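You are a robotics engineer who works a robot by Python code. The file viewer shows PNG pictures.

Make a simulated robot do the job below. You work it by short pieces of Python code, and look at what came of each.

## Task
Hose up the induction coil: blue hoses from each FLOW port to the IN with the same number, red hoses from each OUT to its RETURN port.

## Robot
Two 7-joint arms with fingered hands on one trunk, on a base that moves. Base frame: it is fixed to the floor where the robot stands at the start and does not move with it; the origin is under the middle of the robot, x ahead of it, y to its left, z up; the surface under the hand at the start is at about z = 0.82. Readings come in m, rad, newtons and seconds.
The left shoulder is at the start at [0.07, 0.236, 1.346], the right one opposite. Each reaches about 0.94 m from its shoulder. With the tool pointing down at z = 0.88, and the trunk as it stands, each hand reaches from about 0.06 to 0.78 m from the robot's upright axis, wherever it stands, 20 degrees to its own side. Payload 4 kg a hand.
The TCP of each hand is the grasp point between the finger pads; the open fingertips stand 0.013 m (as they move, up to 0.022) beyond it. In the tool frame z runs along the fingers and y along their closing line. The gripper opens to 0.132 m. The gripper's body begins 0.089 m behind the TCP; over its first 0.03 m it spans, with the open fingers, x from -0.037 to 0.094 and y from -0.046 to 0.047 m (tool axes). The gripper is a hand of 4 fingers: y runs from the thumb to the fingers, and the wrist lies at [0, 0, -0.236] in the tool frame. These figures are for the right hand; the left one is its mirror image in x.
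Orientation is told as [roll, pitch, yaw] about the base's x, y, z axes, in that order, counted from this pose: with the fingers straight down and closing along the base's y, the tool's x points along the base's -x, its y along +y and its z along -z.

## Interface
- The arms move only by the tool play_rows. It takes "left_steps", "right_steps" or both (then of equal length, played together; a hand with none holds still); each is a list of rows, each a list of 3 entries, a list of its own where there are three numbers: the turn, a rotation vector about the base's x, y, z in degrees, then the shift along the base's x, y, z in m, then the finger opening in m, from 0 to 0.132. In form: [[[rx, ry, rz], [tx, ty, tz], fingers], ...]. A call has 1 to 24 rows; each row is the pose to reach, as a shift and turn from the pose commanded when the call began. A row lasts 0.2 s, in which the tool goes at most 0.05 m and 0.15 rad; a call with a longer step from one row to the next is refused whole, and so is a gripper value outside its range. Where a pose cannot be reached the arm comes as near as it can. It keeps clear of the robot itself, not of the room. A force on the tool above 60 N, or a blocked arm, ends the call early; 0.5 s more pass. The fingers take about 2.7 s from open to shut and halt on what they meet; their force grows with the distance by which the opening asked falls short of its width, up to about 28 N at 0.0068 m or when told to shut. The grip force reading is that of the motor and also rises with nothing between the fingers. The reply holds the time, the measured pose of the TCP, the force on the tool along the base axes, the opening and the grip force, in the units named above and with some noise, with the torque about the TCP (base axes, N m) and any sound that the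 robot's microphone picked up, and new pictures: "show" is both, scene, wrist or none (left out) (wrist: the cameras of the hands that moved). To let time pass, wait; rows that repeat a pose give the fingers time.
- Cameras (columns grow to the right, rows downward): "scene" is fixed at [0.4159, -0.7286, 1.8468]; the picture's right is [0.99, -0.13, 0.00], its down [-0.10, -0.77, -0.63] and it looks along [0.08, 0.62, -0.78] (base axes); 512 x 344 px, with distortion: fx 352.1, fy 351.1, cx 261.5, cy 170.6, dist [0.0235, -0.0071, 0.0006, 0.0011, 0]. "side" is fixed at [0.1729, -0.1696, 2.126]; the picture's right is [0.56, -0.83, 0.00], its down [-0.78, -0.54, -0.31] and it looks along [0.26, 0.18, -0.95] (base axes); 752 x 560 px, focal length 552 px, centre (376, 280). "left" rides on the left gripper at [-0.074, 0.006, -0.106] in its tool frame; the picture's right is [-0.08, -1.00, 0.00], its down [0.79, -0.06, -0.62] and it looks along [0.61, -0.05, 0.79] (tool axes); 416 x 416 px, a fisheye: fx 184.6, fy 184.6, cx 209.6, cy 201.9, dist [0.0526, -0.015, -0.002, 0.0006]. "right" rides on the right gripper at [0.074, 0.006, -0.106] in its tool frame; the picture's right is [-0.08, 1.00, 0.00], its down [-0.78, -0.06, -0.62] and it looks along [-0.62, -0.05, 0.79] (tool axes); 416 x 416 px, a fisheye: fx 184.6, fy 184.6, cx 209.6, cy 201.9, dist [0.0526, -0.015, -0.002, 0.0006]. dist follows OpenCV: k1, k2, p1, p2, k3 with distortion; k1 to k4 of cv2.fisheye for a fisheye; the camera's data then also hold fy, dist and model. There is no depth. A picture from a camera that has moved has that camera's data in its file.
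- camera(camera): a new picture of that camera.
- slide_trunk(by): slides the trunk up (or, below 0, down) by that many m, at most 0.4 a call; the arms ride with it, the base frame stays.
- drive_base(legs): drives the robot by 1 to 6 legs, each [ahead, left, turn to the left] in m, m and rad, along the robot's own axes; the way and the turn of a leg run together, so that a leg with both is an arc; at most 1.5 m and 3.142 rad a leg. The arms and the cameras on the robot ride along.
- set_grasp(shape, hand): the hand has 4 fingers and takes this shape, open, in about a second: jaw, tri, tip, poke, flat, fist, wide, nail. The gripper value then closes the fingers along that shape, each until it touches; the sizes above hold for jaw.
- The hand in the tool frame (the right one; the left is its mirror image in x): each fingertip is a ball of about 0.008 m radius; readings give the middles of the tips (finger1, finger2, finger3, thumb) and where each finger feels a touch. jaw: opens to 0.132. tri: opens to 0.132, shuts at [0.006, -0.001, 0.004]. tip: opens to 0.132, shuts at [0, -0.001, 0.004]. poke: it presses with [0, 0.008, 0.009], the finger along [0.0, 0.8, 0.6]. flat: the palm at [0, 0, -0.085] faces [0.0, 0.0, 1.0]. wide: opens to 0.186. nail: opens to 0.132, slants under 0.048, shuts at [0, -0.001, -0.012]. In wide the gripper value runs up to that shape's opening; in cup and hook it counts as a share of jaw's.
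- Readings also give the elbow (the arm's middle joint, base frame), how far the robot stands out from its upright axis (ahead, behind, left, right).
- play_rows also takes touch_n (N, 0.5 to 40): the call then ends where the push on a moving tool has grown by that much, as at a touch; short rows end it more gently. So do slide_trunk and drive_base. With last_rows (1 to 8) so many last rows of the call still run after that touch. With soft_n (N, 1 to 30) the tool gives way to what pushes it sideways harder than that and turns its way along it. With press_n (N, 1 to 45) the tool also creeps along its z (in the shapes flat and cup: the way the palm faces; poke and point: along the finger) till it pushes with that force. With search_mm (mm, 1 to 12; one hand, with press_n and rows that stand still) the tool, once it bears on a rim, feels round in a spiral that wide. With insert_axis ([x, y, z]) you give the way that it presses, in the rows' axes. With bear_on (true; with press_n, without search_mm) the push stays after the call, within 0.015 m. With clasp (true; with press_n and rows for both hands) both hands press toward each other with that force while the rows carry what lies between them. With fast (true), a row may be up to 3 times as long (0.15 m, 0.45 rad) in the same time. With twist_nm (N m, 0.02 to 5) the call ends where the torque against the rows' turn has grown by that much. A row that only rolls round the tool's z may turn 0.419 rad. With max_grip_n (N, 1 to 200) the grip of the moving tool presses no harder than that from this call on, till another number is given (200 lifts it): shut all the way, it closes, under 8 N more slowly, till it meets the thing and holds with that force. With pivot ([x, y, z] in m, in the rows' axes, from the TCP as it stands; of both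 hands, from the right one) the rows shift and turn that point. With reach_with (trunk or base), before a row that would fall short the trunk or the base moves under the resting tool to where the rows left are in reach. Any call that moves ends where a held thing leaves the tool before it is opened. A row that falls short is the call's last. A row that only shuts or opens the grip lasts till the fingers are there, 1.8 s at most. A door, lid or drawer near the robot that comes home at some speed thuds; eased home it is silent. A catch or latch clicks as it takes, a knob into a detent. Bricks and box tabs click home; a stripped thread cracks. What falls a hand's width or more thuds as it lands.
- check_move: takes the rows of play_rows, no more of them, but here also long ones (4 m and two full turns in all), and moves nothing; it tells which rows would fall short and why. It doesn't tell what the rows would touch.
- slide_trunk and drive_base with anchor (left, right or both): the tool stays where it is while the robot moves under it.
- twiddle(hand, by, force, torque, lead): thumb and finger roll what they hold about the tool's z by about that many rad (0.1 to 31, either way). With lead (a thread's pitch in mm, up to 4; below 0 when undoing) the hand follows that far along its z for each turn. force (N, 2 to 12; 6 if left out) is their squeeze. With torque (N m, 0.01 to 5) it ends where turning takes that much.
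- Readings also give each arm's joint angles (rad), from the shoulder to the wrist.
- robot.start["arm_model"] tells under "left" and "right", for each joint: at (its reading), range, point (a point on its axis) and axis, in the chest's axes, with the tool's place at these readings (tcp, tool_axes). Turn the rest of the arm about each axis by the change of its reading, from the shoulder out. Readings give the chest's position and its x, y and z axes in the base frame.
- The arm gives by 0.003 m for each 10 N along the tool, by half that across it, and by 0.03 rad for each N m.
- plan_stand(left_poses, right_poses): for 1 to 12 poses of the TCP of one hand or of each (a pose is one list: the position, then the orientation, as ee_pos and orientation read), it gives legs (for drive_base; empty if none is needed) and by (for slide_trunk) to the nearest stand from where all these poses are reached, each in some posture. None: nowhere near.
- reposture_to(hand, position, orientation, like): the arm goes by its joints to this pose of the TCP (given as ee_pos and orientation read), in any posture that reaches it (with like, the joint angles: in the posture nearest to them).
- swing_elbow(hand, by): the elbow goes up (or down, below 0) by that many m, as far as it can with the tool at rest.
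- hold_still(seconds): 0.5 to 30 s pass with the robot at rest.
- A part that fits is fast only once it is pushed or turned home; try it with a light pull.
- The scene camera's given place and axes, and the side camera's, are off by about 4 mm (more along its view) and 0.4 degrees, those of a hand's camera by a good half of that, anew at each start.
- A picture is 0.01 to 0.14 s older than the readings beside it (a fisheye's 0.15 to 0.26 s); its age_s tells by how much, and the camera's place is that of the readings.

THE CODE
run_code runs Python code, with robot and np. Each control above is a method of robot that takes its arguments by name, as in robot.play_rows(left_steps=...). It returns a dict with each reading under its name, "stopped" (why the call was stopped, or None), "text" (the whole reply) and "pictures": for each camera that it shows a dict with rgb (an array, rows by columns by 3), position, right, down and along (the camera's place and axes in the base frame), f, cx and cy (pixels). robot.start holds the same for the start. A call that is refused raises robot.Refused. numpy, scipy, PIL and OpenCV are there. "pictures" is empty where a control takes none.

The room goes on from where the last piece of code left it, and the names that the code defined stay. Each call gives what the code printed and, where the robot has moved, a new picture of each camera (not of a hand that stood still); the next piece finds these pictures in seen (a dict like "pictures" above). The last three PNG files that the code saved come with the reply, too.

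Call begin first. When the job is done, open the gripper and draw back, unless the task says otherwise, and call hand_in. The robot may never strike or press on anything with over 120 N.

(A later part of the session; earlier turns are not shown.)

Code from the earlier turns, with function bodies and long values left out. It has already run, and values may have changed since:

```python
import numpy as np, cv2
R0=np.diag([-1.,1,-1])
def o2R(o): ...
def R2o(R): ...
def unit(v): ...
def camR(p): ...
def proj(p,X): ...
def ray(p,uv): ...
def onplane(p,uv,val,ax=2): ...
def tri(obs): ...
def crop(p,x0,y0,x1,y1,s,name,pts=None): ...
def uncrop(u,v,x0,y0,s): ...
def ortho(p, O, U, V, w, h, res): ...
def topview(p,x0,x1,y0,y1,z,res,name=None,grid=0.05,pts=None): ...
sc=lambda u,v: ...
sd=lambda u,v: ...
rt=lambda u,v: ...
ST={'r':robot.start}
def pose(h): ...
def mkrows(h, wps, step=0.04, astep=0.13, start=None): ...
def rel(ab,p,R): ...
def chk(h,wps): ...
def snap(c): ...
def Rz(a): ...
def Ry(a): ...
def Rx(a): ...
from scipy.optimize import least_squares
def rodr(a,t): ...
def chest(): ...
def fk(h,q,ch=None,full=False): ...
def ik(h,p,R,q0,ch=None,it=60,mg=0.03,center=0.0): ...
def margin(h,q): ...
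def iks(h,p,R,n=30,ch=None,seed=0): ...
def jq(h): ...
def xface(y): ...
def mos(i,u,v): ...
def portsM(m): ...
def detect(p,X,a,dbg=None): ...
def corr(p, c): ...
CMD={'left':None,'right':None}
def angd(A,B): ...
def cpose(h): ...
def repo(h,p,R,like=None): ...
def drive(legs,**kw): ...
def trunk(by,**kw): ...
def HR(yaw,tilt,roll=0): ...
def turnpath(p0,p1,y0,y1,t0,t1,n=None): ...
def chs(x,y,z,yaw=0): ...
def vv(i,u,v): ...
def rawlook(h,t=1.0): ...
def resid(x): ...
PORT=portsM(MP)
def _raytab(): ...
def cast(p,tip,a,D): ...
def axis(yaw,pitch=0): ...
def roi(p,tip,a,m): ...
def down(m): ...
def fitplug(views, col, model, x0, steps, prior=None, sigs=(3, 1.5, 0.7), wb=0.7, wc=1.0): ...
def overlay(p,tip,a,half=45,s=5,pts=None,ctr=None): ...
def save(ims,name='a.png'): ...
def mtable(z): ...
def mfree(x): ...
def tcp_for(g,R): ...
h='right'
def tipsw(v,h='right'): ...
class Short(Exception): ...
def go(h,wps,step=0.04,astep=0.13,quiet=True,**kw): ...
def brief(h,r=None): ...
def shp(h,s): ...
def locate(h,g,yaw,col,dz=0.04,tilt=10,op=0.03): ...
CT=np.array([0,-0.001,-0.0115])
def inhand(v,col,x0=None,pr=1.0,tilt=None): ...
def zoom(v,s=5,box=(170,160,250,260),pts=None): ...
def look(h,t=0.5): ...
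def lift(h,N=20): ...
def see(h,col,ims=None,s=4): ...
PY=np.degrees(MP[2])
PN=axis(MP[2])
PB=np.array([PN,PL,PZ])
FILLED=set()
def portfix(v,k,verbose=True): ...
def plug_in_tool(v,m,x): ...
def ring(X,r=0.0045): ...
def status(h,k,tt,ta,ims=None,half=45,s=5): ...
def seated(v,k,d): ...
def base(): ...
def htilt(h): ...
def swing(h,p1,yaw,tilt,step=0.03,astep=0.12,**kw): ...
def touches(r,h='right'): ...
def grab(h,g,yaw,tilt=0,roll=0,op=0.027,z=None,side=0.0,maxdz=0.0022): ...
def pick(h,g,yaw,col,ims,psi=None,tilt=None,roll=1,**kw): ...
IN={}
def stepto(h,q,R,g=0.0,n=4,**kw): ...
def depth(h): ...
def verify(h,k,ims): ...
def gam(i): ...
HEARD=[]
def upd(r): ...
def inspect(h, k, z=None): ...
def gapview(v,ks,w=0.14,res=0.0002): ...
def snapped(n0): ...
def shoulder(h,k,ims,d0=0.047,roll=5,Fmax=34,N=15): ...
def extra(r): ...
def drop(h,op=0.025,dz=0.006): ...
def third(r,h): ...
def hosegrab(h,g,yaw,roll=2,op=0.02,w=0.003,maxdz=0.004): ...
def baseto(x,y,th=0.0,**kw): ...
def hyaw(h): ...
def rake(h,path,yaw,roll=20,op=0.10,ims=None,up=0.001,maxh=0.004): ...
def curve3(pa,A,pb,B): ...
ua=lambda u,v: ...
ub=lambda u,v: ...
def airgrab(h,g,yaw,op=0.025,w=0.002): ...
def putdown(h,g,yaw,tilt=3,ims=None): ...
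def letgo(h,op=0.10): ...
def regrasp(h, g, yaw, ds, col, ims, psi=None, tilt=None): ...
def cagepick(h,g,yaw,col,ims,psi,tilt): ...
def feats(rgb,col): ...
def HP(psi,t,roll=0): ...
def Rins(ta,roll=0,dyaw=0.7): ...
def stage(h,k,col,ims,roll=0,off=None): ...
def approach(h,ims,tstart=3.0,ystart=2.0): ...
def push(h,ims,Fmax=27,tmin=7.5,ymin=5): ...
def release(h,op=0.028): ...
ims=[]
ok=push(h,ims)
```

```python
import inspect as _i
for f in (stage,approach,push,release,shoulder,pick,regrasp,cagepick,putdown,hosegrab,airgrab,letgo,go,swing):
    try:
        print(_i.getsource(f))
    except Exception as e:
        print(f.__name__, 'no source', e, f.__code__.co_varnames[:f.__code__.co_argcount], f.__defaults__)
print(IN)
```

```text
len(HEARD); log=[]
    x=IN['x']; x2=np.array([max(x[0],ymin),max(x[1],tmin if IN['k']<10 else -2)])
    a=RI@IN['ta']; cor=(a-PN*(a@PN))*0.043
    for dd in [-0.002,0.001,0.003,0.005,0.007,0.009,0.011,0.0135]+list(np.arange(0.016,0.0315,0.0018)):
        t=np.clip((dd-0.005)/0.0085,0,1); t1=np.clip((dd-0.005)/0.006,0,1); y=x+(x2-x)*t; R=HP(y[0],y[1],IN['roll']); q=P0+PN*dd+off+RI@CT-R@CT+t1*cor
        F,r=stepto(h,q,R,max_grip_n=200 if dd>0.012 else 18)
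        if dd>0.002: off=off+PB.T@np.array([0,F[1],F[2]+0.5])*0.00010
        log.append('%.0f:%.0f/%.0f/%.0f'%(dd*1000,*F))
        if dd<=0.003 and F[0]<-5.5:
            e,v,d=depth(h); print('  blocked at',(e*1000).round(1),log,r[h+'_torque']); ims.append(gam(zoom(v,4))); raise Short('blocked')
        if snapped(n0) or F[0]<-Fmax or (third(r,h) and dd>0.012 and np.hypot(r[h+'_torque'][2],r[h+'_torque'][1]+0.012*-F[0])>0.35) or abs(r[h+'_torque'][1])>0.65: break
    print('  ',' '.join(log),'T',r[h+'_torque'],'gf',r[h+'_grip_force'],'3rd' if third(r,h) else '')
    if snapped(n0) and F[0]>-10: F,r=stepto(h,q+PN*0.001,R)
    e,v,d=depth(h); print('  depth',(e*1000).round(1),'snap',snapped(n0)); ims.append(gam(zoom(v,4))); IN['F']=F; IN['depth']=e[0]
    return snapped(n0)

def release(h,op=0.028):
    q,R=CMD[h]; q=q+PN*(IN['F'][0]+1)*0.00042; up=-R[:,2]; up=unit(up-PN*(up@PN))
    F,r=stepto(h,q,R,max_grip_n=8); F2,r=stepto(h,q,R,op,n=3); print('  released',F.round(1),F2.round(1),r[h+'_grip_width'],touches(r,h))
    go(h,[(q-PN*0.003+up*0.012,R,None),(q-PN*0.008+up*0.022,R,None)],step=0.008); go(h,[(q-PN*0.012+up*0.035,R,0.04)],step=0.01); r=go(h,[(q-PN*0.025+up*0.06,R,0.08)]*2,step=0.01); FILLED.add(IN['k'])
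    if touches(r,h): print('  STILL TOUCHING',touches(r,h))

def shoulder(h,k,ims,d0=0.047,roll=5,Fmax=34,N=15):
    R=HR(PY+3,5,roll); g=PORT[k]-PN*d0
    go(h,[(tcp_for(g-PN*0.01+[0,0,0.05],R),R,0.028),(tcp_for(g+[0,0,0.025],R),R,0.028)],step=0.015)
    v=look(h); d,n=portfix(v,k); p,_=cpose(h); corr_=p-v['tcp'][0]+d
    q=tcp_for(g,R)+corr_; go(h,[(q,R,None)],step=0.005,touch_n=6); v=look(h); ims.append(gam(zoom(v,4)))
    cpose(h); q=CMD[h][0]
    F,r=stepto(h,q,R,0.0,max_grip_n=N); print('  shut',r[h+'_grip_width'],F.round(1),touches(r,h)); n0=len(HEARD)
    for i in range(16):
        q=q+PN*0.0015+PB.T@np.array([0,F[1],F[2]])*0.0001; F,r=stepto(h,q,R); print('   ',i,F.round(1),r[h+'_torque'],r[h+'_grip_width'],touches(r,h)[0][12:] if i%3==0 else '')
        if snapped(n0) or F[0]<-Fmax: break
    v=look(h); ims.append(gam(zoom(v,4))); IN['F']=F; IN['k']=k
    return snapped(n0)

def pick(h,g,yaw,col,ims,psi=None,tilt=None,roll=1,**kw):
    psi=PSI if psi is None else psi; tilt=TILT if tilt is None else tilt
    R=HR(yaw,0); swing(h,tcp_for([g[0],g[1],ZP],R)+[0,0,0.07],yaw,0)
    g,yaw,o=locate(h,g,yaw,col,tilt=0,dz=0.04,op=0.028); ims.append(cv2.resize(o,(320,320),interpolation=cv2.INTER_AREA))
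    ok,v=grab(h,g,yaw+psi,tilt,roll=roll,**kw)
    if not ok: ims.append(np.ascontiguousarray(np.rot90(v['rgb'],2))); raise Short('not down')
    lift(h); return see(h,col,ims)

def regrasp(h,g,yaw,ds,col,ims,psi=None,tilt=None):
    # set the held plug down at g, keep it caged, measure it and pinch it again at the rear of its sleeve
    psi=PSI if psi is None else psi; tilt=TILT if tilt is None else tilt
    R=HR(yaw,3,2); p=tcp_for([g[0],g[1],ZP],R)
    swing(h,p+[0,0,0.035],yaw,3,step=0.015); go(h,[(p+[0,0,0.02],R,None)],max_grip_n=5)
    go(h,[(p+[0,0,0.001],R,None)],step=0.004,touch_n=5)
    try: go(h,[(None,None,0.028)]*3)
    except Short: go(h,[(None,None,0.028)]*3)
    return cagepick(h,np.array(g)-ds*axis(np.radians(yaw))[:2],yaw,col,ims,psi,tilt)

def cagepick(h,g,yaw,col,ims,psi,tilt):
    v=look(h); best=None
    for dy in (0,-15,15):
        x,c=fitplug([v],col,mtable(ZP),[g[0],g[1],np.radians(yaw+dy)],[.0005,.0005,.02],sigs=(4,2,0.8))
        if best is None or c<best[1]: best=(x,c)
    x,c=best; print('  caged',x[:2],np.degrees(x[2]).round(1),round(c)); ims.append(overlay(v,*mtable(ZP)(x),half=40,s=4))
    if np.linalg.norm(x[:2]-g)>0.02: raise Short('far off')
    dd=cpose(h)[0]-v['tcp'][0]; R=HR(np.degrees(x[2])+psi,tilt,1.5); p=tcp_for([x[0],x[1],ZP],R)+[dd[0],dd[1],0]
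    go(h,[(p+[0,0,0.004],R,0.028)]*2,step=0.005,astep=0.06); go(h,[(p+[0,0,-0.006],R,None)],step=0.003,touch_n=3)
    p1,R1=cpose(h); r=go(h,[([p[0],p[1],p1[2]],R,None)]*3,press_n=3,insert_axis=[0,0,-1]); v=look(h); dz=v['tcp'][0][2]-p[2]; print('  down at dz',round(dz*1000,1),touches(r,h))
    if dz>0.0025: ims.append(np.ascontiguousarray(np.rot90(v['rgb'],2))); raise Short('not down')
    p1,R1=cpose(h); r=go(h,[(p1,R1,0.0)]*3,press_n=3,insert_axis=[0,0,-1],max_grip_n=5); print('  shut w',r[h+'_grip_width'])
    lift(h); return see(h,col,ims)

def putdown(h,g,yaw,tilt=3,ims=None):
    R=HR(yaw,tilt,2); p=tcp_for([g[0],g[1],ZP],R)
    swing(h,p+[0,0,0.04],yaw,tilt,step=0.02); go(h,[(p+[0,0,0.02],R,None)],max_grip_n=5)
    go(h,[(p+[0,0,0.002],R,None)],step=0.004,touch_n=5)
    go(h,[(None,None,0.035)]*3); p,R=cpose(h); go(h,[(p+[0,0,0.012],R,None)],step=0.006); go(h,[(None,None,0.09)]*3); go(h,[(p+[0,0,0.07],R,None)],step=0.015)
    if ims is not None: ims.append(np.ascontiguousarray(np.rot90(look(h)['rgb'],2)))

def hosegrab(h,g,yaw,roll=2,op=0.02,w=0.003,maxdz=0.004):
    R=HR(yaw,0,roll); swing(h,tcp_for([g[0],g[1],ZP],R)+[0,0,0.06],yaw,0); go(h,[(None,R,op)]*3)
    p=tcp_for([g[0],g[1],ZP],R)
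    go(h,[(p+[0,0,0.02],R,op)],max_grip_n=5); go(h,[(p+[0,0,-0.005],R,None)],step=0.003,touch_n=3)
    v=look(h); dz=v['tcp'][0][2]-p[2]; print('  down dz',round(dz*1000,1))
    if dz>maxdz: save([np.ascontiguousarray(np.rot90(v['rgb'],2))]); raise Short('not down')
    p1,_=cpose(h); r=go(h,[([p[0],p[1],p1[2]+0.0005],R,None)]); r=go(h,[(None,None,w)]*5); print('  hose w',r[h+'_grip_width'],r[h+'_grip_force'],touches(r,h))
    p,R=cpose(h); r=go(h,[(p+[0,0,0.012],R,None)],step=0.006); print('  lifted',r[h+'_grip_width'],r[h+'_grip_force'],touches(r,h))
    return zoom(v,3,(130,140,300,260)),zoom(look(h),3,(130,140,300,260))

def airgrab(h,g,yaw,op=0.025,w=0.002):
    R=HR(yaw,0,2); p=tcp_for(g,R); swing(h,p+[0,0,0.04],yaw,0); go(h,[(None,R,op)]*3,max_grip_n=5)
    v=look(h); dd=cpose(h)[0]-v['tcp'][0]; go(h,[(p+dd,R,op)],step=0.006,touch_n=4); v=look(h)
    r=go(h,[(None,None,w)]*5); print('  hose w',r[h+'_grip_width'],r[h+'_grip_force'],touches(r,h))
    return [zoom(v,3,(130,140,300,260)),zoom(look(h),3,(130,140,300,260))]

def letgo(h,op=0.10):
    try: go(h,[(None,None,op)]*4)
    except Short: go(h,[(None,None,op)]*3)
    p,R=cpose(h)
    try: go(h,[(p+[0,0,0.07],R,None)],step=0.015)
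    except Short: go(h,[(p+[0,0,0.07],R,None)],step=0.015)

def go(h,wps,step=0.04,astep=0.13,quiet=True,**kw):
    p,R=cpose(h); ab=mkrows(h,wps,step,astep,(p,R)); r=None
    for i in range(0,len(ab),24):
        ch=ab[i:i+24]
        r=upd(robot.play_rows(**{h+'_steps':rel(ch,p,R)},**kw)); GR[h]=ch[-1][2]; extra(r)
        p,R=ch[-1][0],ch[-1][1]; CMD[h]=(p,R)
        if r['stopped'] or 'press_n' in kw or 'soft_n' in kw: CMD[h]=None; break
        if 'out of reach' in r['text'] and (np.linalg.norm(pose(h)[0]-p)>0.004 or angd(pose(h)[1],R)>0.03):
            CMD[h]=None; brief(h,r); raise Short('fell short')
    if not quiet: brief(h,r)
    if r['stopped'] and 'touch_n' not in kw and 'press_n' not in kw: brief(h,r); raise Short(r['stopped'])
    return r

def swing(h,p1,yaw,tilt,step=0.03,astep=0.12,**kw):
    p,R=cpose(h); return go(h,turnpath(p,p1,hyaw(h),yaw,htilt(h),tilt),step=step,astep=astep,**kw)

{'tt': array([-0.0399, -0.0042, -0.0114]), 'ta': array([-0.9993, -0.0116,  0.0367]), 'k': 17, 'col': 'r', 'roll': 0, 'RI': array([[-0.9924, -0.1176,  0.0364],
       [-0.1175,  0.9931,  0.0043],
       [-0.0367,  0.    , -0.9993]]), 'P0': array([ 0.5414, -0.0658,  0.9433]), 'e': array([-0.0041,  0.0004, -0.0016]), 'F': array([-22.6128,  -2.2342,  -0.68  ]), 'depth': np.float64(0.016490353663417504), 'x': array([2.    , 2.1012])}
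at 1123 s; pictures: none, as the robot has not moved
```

```python
r=robot.hold_still(seconds=0.5); upd(r); print(r['text'])
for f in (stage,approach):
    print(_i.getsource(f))
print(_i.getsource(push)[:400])
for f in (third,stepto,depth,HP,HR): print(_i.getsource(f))
```

```text
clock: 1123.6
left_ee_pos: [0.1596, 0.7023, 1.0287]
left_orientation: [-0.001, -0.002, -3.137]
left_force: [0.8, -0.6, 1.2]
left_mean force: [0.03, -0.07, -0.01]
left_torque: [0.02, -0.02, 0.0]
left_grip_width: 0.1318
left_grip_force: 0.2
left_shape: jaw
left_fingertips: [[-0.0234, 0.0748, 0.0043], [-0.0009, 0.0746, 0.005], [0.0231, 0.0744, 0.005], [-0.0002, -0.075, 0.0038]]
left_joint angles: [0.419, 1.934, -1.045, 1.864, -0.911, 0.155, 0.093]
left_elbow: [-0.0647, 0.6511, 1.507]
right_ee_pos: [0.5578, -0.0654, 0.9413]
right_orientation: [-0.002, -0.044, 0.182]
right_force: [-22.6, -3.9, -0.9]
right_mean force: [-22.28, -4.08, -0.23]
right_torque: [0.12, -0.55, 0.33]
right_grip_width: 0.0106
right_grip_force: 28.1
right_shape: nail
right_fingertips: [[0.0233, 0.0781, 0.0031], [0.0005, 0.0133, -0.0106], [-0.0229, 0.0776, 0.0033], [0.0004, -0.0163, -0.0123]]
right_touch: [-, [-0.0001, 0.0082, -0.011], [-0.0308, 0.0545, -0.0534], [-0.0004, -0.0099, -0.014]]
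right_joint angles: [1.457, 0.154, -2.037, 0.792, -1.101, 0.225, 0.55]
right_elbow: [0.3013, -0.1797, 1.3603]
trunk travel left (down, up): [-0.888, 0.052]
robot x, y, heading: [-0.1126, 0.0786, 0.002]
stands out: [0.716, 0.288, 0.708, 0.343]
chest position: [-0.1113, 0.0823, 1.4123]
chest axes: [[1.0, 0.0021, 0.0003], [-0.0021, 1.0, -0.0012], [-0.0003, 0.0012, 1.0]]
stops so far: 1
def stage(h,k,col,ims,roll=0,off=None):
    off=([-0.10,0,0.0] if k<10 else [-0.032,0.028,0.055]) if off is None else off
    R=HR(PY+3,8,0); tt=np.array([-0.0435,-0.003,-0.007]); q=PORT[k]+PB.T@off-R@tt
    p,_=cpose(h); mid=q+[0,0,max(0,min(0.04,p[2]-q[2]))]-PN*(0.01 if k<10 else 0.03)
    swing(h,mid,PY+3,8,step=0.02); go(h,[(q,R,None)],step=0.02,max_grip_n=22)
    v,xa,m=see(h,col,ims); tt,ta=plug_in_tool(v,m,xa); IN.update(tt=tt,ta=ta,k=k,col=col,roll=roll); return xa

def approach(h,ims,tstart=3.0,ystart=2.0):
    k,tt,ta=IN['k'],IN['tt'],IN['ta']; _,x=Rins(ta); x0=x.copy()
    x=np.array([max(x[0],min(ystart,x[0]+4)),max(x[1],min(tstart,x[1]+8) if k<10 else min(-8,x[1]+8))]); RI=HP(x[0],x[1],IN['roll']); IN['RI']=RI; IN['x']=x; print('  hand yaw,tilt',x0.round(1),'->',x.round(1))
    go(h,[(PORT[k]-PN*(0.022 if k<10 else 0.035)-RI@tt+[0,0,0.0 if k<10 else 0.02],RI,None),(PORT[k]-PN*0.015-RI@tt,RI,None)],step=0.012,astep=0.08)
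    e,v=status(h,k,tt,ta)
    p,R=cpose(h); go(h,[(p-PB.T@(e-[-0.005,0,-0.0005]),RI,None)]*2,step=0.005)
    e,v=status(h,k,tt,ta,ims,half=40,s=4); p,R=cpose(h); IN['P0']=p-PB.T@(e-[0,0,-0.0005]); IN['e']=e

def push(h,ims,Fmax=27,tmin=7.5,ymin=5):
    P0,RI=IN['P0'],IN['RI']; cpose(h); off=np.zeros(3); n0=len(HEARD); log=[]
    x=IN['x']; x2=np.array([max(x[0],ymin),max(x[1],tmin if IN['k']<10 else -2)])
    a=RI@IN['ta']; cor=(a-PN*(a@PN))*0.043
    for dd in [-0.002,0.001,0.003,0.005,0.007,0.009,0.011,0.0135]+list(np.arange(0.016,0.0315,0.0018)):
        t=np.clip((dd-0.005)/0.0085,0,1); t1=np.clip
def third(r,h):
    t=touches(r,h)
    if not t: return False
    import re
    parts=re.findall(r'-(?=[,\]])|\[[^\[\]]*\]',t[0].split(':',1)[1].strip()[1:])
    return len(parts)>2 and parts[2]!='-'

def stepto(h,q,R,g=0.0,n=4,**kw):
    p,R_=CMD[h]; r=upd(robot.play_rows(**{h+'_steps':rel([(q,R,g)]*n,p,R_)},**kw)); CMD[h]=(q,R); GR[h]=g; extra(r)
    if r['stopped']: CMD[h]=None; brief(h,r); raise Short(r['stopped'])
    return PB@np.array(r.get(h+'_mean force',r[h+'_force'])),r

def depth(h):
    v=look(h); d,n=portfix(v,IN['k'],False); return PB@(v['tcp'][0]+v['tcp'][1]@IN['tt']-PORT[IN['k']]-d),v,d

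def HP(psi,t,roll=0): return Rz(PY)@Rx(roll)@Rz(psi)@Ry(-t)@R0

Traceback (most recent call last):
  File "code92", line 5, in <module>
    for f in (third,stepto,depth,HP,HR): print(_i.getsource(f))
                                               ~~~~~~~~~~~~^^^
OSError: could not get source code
at 1124 s; pictures: scene, side
```

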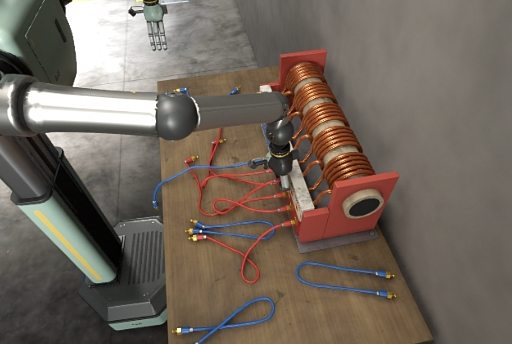

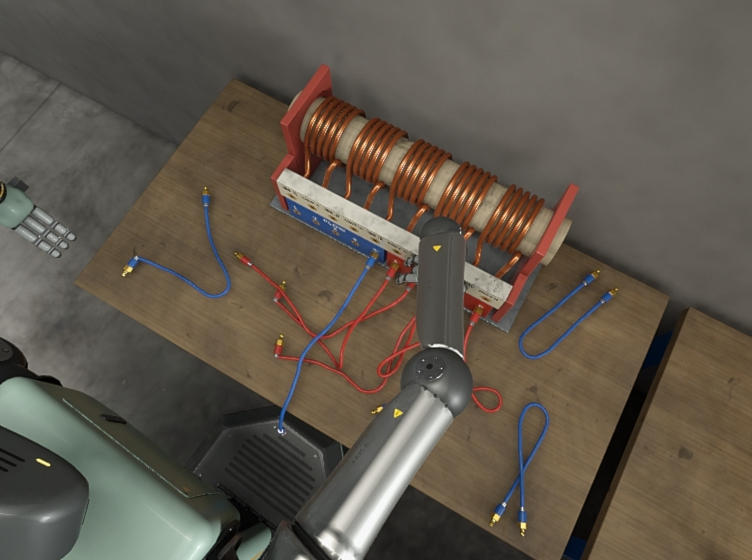

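```python
q,R=CMD[h]; n0=len(HEARD); c=q+R@CT; print(CT)
for t,psi in ((4,5.5),(6,6),(8,6)):
    R=HP(psi,t,0); F,r=stepto(h,c-R@CT,R,max_grip_n=200); print(t,F.round(1),r[h+'_torque'],touches(r,h)[0][12:])
    c=c+PB.T@np.array([0,F[1],F[2]+0.5])*0.0001
    if snapped(n0): break
for i in range(5):
    if snapped(n0) or F[0]<-27: break
    c=c+PN*0.0015+PB.T@np.array([0,F[1],F[2]+0.5])*0.0001; F,r=stepto(h,c-R@CT,R); print(i,F.round(1),r[h+'_torque'],touches(r,h)[0][12:])
e,v,d=depth(h); print((e*1000).round(1),snapped(n0)); IN['F']=F; save([gam(zoom(v,4))])
```

```text
[ 0.     -0.001  -0.0115]
   ## heard: snap
4 [-18.5  -1.7  -1.3] [0.07, -0.3, 0.2]  [-, [-0.0004, 0.0076, -0.0111], [-0.031, 0.0559, -0.0514], [0.0004, -0.0102, -0.0139]]
[17.1  0.8 -0.8] True
at 1125 s; pictures: scene, side, a.png
```

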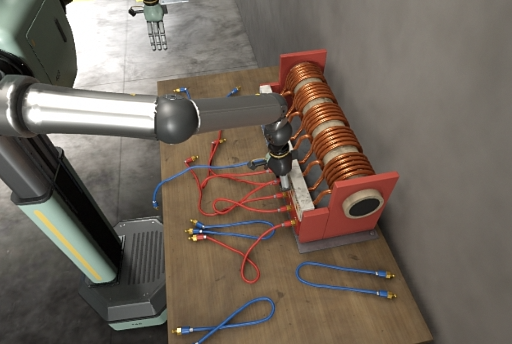

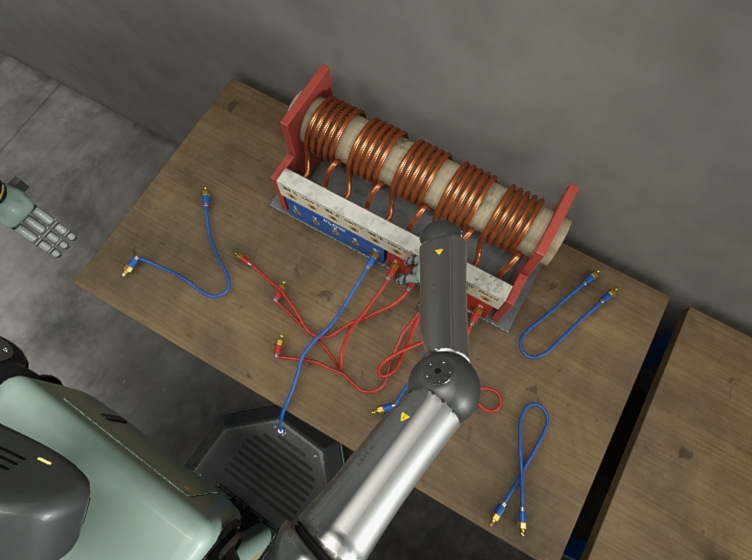

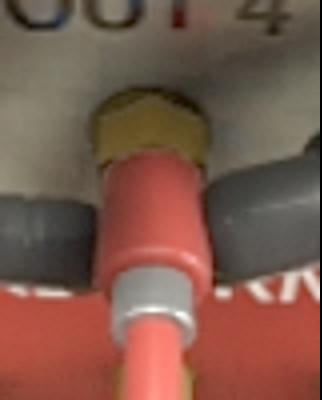

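```python
release(h)
src=_i.getsource(push).replace("tmin if IN['k']<10 else -2","tmin if IN['k']<10 else tup").replace("Fmax=27,tmin=7.5,ymin=5","Fmax=27,tmin=7.5,ymin=5,tup=7.0")
PUSH_SRC=src; exec(src)
src=_i.getsource(approach).replace("if k<10 else min(-8,x[1]+8)","if k<10 else min(0,x[1]+8)"); APP_SRC=src; exec(src)
p,R=cpose(h); swing(h,[0.36,-0.10,1.10],10,0)
v=look(h); print(FILLED)
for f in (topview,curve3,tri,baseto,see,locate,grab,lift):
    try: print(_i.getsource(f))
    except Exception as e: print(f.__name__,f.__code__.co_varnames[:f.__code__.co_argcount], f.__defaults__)
```

```text
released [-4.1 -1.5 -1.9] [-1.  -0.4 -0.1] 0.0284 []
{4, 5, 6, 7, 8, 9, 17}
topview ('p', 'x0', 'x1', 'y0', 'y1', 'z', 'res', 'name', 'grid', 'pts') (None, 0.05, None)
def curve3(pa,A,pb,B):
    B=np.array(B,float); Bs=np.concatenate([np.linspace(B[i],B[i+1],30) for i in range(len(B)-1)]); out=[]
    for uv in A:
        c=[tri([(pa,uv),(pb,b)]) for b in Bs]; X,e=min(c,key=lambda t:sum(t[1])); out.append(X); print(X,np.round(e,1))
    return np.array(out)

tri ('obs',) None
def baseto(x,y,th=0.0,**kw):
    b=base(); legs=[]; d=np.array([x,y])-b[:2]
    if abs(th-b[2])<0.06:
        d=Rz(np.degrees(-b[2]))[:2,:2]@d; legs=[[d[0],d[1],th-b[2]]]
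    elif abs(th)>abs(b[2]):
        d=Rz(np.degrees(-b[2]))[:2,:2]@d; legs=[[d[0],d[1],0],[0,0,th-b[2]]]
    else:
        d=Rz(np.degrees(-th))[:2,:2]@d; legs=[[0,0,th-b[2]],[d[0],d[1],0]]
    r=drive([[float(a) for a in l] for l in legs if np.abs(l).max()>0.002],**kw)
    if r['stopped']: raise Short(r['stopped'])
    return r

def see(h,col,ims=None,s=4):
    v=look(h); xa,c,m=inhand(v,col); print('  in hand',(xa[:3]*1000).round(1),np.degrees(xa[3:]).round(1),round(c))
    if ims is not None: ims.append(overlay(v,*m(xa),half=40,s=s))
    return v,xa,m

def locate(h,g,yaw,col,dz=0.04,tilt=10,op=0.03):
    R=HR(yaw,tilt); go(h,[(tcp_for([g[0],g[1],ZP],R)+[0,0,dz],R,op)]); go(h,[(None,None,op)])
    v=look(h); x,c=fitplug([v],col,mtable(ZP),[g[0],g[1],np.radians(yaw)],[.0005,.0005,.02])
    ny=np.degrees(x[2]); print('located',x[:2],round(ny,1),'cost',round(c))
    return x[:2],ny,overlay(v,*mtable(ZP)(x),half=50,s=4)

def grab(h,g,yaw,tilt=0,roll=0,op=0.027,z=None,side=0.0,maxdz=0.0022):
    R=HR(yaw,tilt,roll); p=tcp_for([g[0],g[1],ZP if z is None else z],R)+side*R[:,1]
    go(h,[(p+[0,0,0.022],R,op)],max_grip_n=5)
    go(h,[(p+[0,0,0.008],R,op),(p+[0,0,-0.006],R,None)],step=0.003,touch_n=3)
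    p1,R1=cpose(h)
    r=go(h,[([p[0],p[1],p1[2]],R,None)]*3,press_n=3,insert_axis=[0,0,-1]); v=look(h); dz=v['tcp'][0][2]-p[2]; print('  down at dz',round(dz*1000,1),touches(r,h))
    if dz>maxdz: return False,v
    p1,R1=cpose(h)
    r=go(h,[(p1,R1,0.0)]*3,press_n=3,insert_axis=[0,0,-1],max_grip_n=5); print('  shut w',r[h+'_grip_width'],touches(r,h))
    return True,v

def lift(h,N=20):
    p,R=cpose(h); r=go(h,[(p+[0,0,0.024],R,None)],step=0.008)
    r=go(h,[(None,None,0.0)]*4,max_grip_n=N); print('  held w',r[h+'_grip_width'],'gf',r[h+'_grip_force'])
at 1136 s; pictures: scene, right, side
```

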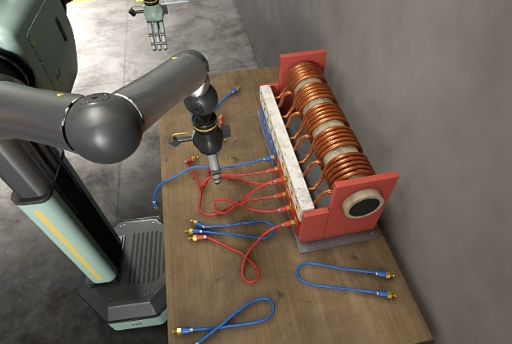

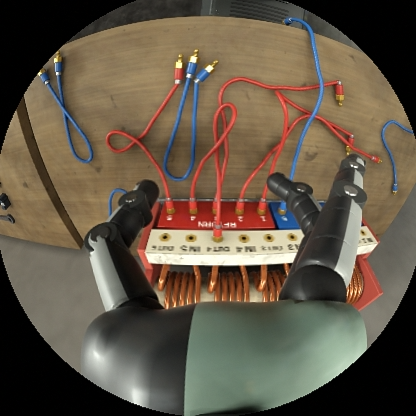

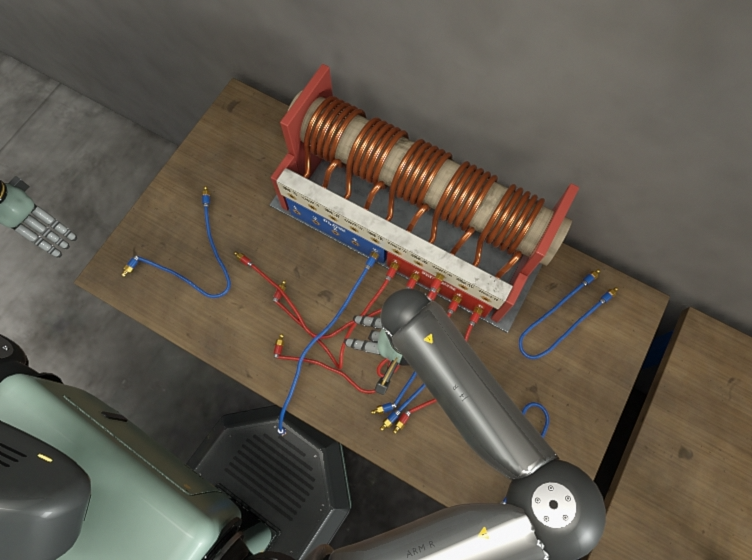

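```python
v=seen['right']; 
topview(v,0.05,0.62,-0.40,0.45,0.823,0.001,'t1.png')
topview(seen['side'],0.05,0.62,-0.40,0.45,0.823,0.001,'t2.png')
save([crop(seen['scene'],130,130,320,300,4)] if False else [cv2.resize(seen['scene']['rgb'][130:300,130:320],None,fx=5,fy=5,interpolation=cv2.INTER_CUBIC)])
```

```text
at 1136 s; pictures: t1.png, t2.png, a.png
```

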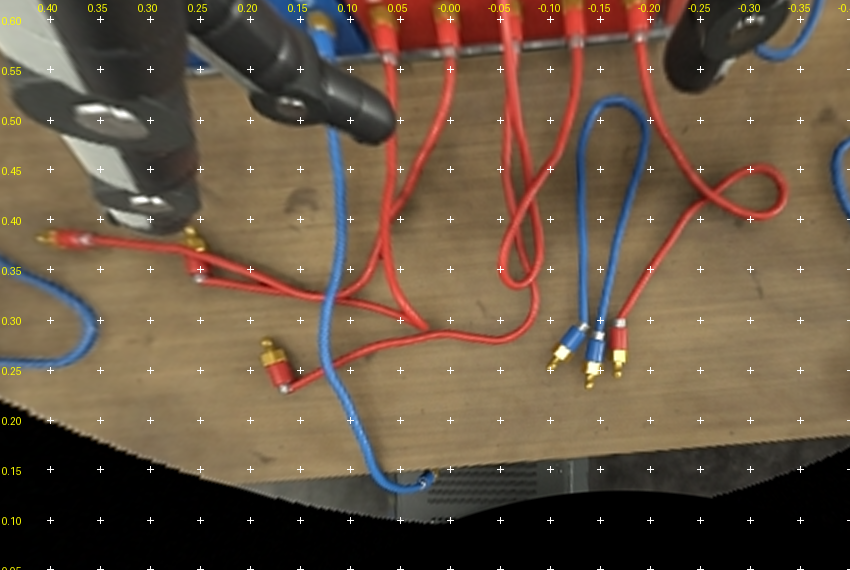

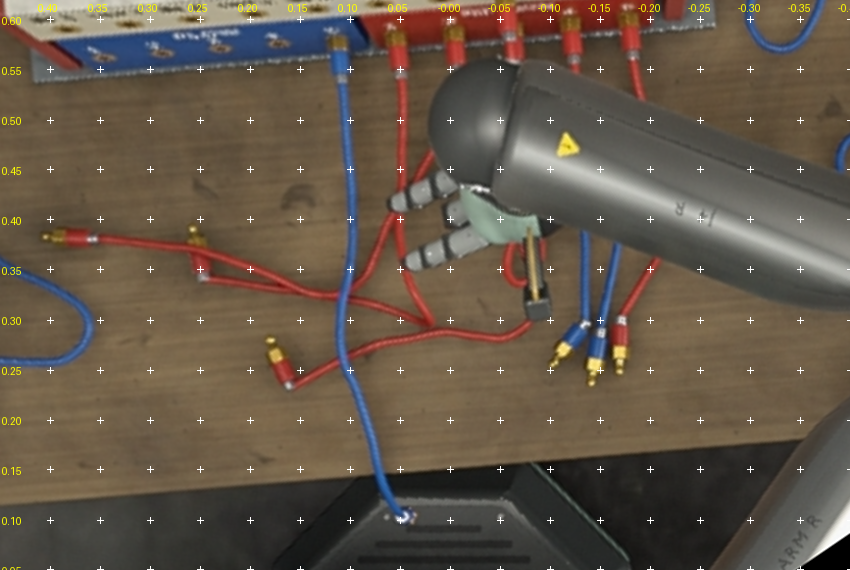

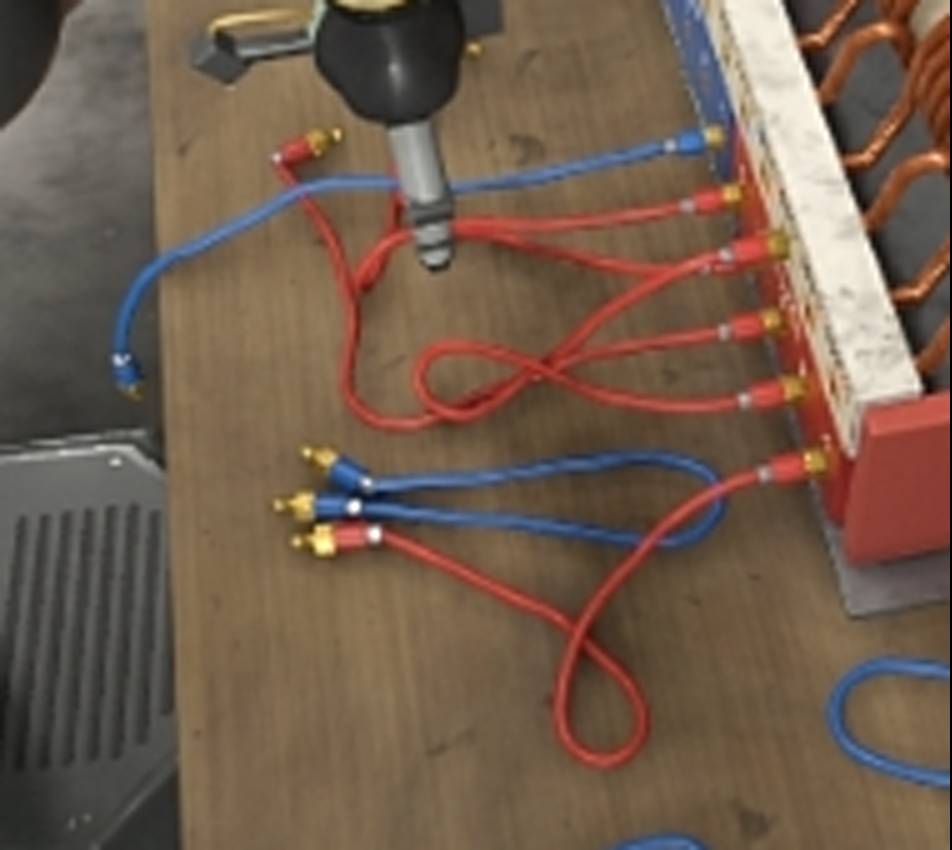

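```python
swing(h,[0.30,-0.08,1.05],10,0); baseto(-0.13,0.22,0)
swing(h,[0.26,0.07,1.0],100,0); swing(h,[0.20,0.08,0.93],200,0); go(h,[(None,None,0.03)]*3)
v=look(h); topview(v,0.05,0.35,-0.12,0.25,0.823,0.0005,'t1.png')
print(curve3.__name__, pose(h)[0])
```

```text
base [-0.1301, 0.2175, 0.005] None
curve3 [0.2002 0.0779 0.9307]
at 1149 s; pictures: scene, right, left, side, t1.png
```

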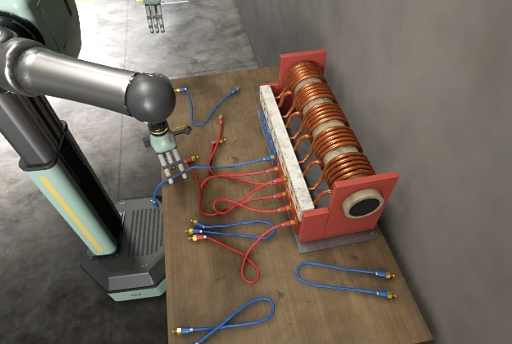

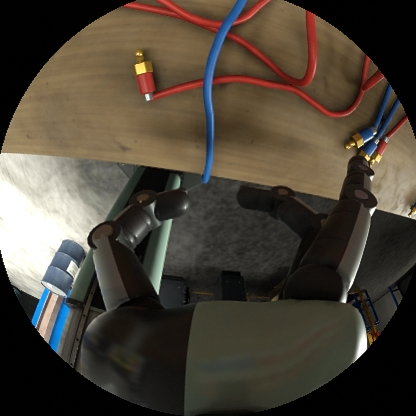

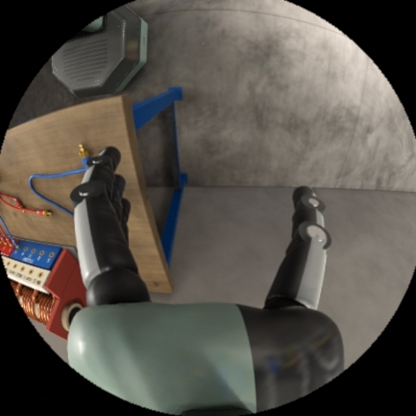

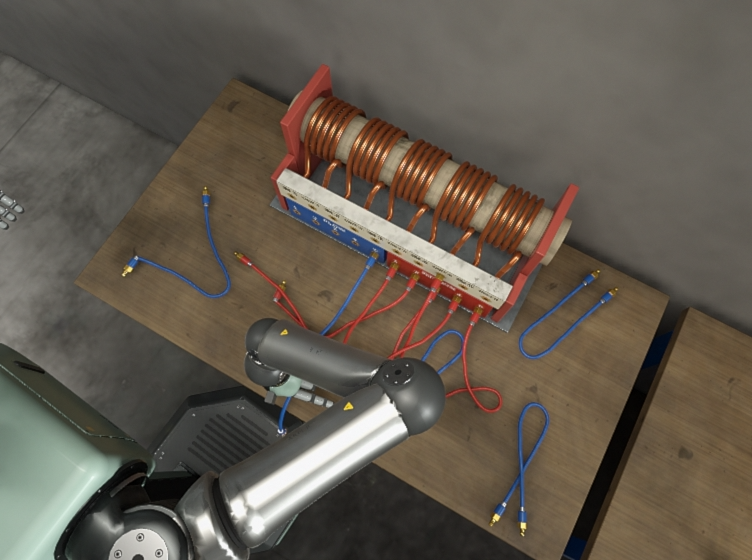

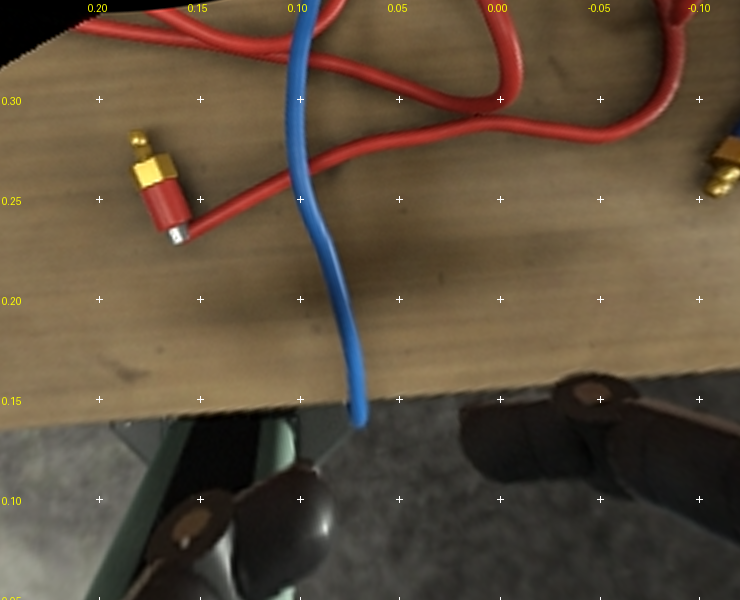

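```python
ims=list(hosegrab(h,[0.166,0.073],192,roll=2,op=0.024,w=0.002)); save(ims)
```

```text
>> stopped in row 9 (right hand): touch
  down dz 0.2
  hose w 0.0015 4.5 ['right_touch: [[0.0229, 0.0927, 0.0027], -, [-0.0231, 0.092, 0.0034], -]']
  lifted 0.0012 4.5 []
at 1159 s; pictures: scene, right, side, a.png
```

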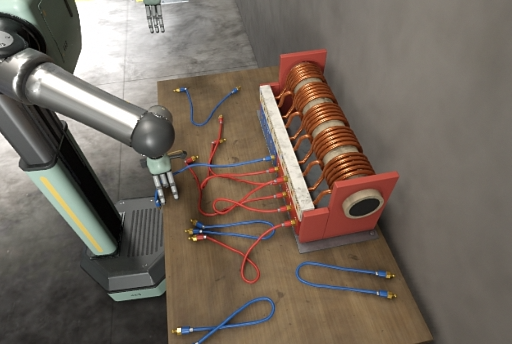

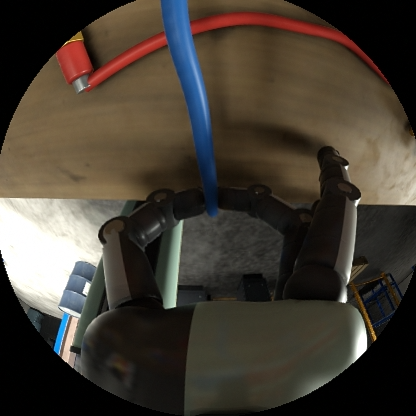

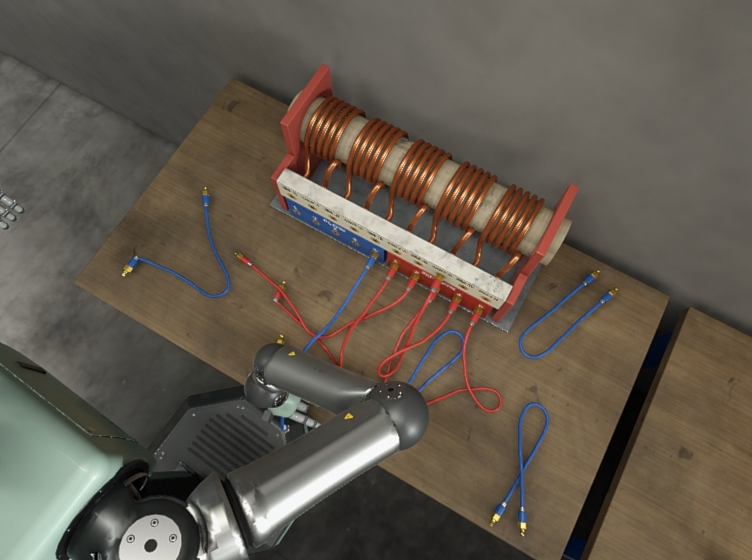

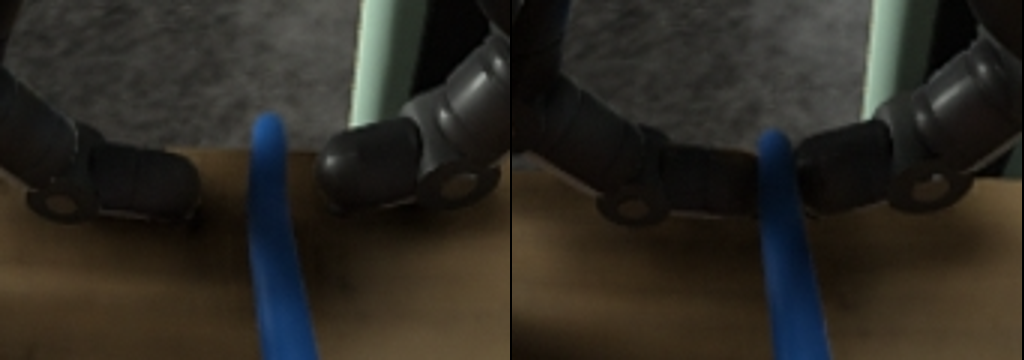

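```python
p,R=cpose(h); r=go(h,[([0.175,0.073,0.88],R,None),([0.19,0.07,0.93],R,None),([0.205,0.07,0.975],R,None)],step=0.012); print(r[h+'_force'],r[h+'_grip_width'])
v1=look(h); s1=snap('scene')
r=go(h,[([0.27,0.06,0.975],R,None)],step=0.015); go(h,[(None,None,None)]*4)
v2=look(h); s2=snap('scene')
big=lambda s: cv2.resize(s['rgb'][110:250,130:290],None,fx=4,fy=4,interpolation=cv2.INTER_CUBIC)
save([big(s1),big(s2)])
```

```text
[0.2, 0.8, -1.2] 0.0015
at 1169 s; pictures: scene, right, side, a.png
```

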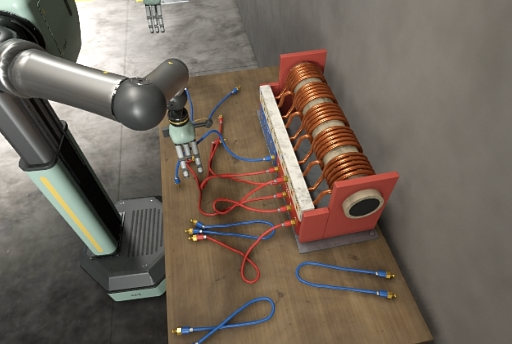

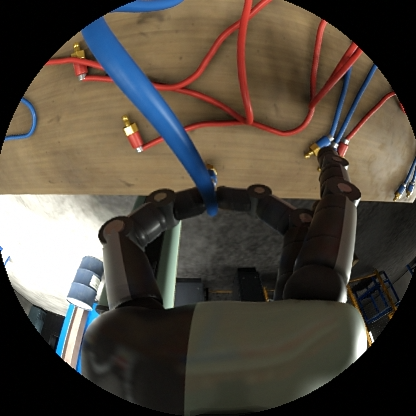

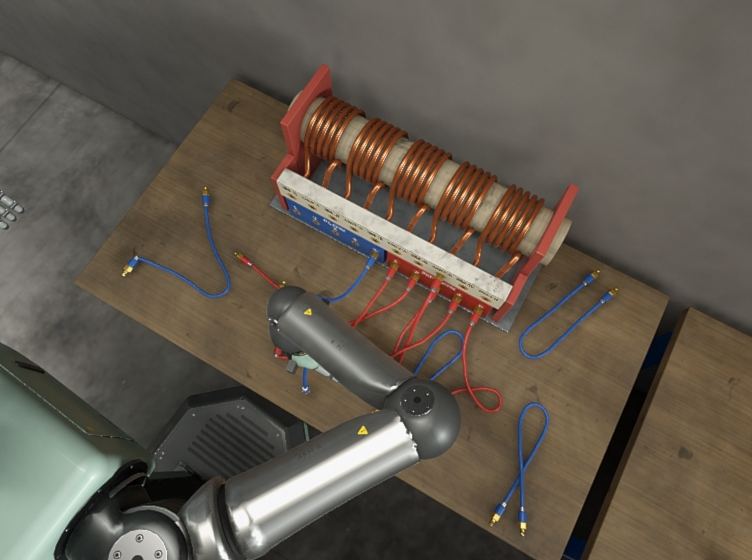

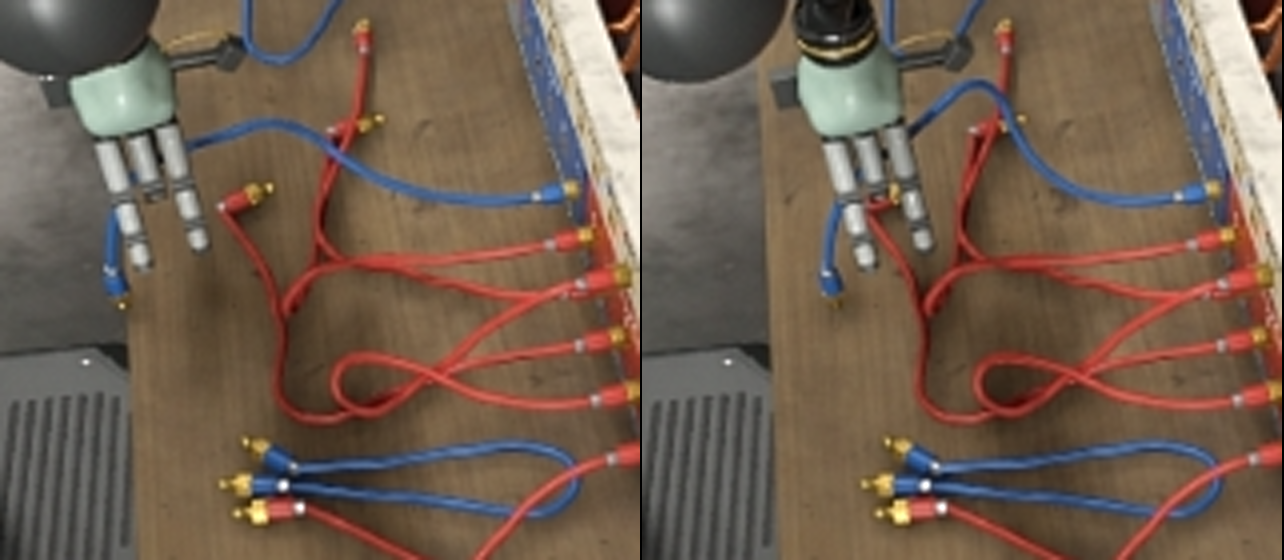

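```python
R=HR(198,0,2)
r=go(h,[([0.28,0.055,0.945],R,None),([0.30,0.06,0.915],R,None),([0.325,0.068,0.885],R,None),([0.34,0.072,0.86],R,None)],step=0.01); go(h,[(None,None,None)]*4)
v=look(h); s=snap('scene'); save([big(s)]); topview(v,0.1,0.4,-0.12,0.25,0.828,0.0005,'t1.png')
```

```text
at 1174 s; pictures: scene, right, side, a.png, t1.png
```

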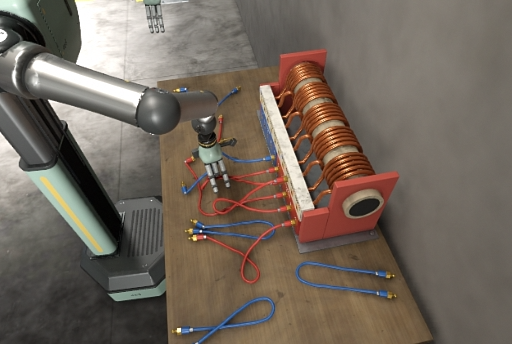

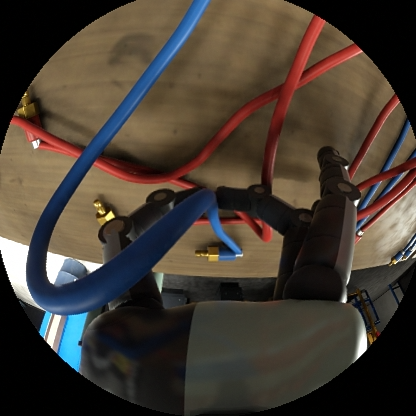

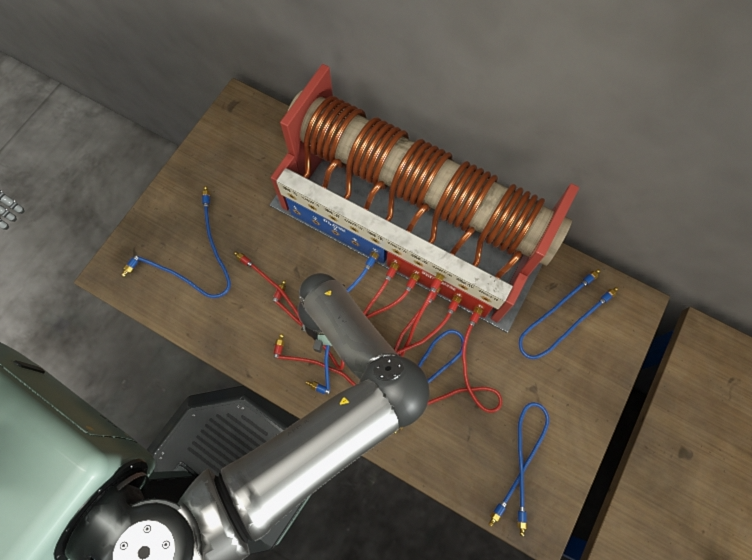

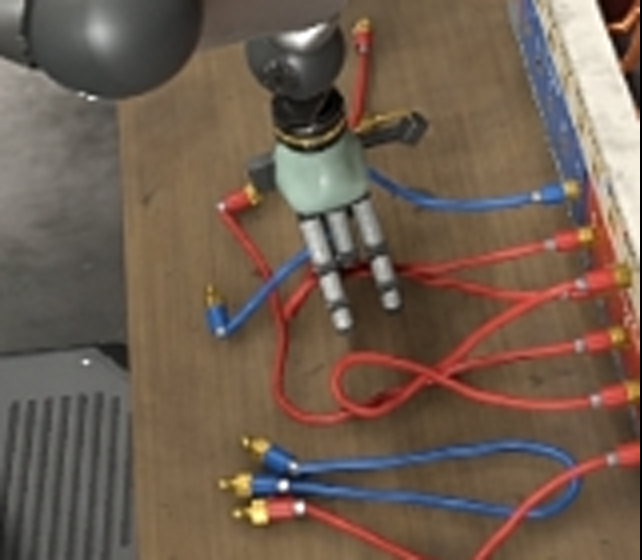

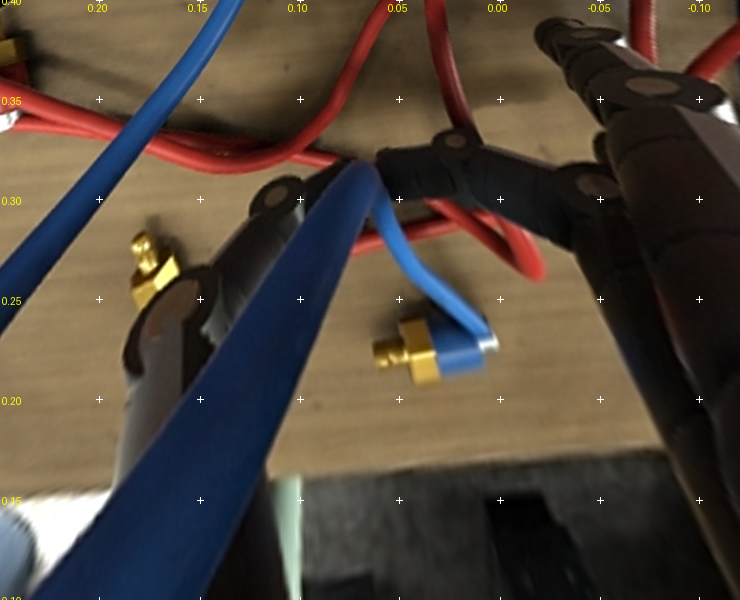

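```python
R=HR(192,0,2)
r=go(h,[([0.33,0.065,0.93],R,None),([0.29,0.06,0.99],R,None),([0.24,0.055,0.995],R,None)],step=0.012); go(h,[(None,None,None)]*6)
v=look(h); s=snap('scene'); s2=snap('side'); 
bigs=lambda s: cv2.resize(s['rgb'][300:440,240:400],None,fx=4,fy=4,interpolation=cv2.INTER_CUBIC)
save([big(s),bigs(s2)])
```

```text
at 1180 s; pictures: scene, right, side, a.png
```

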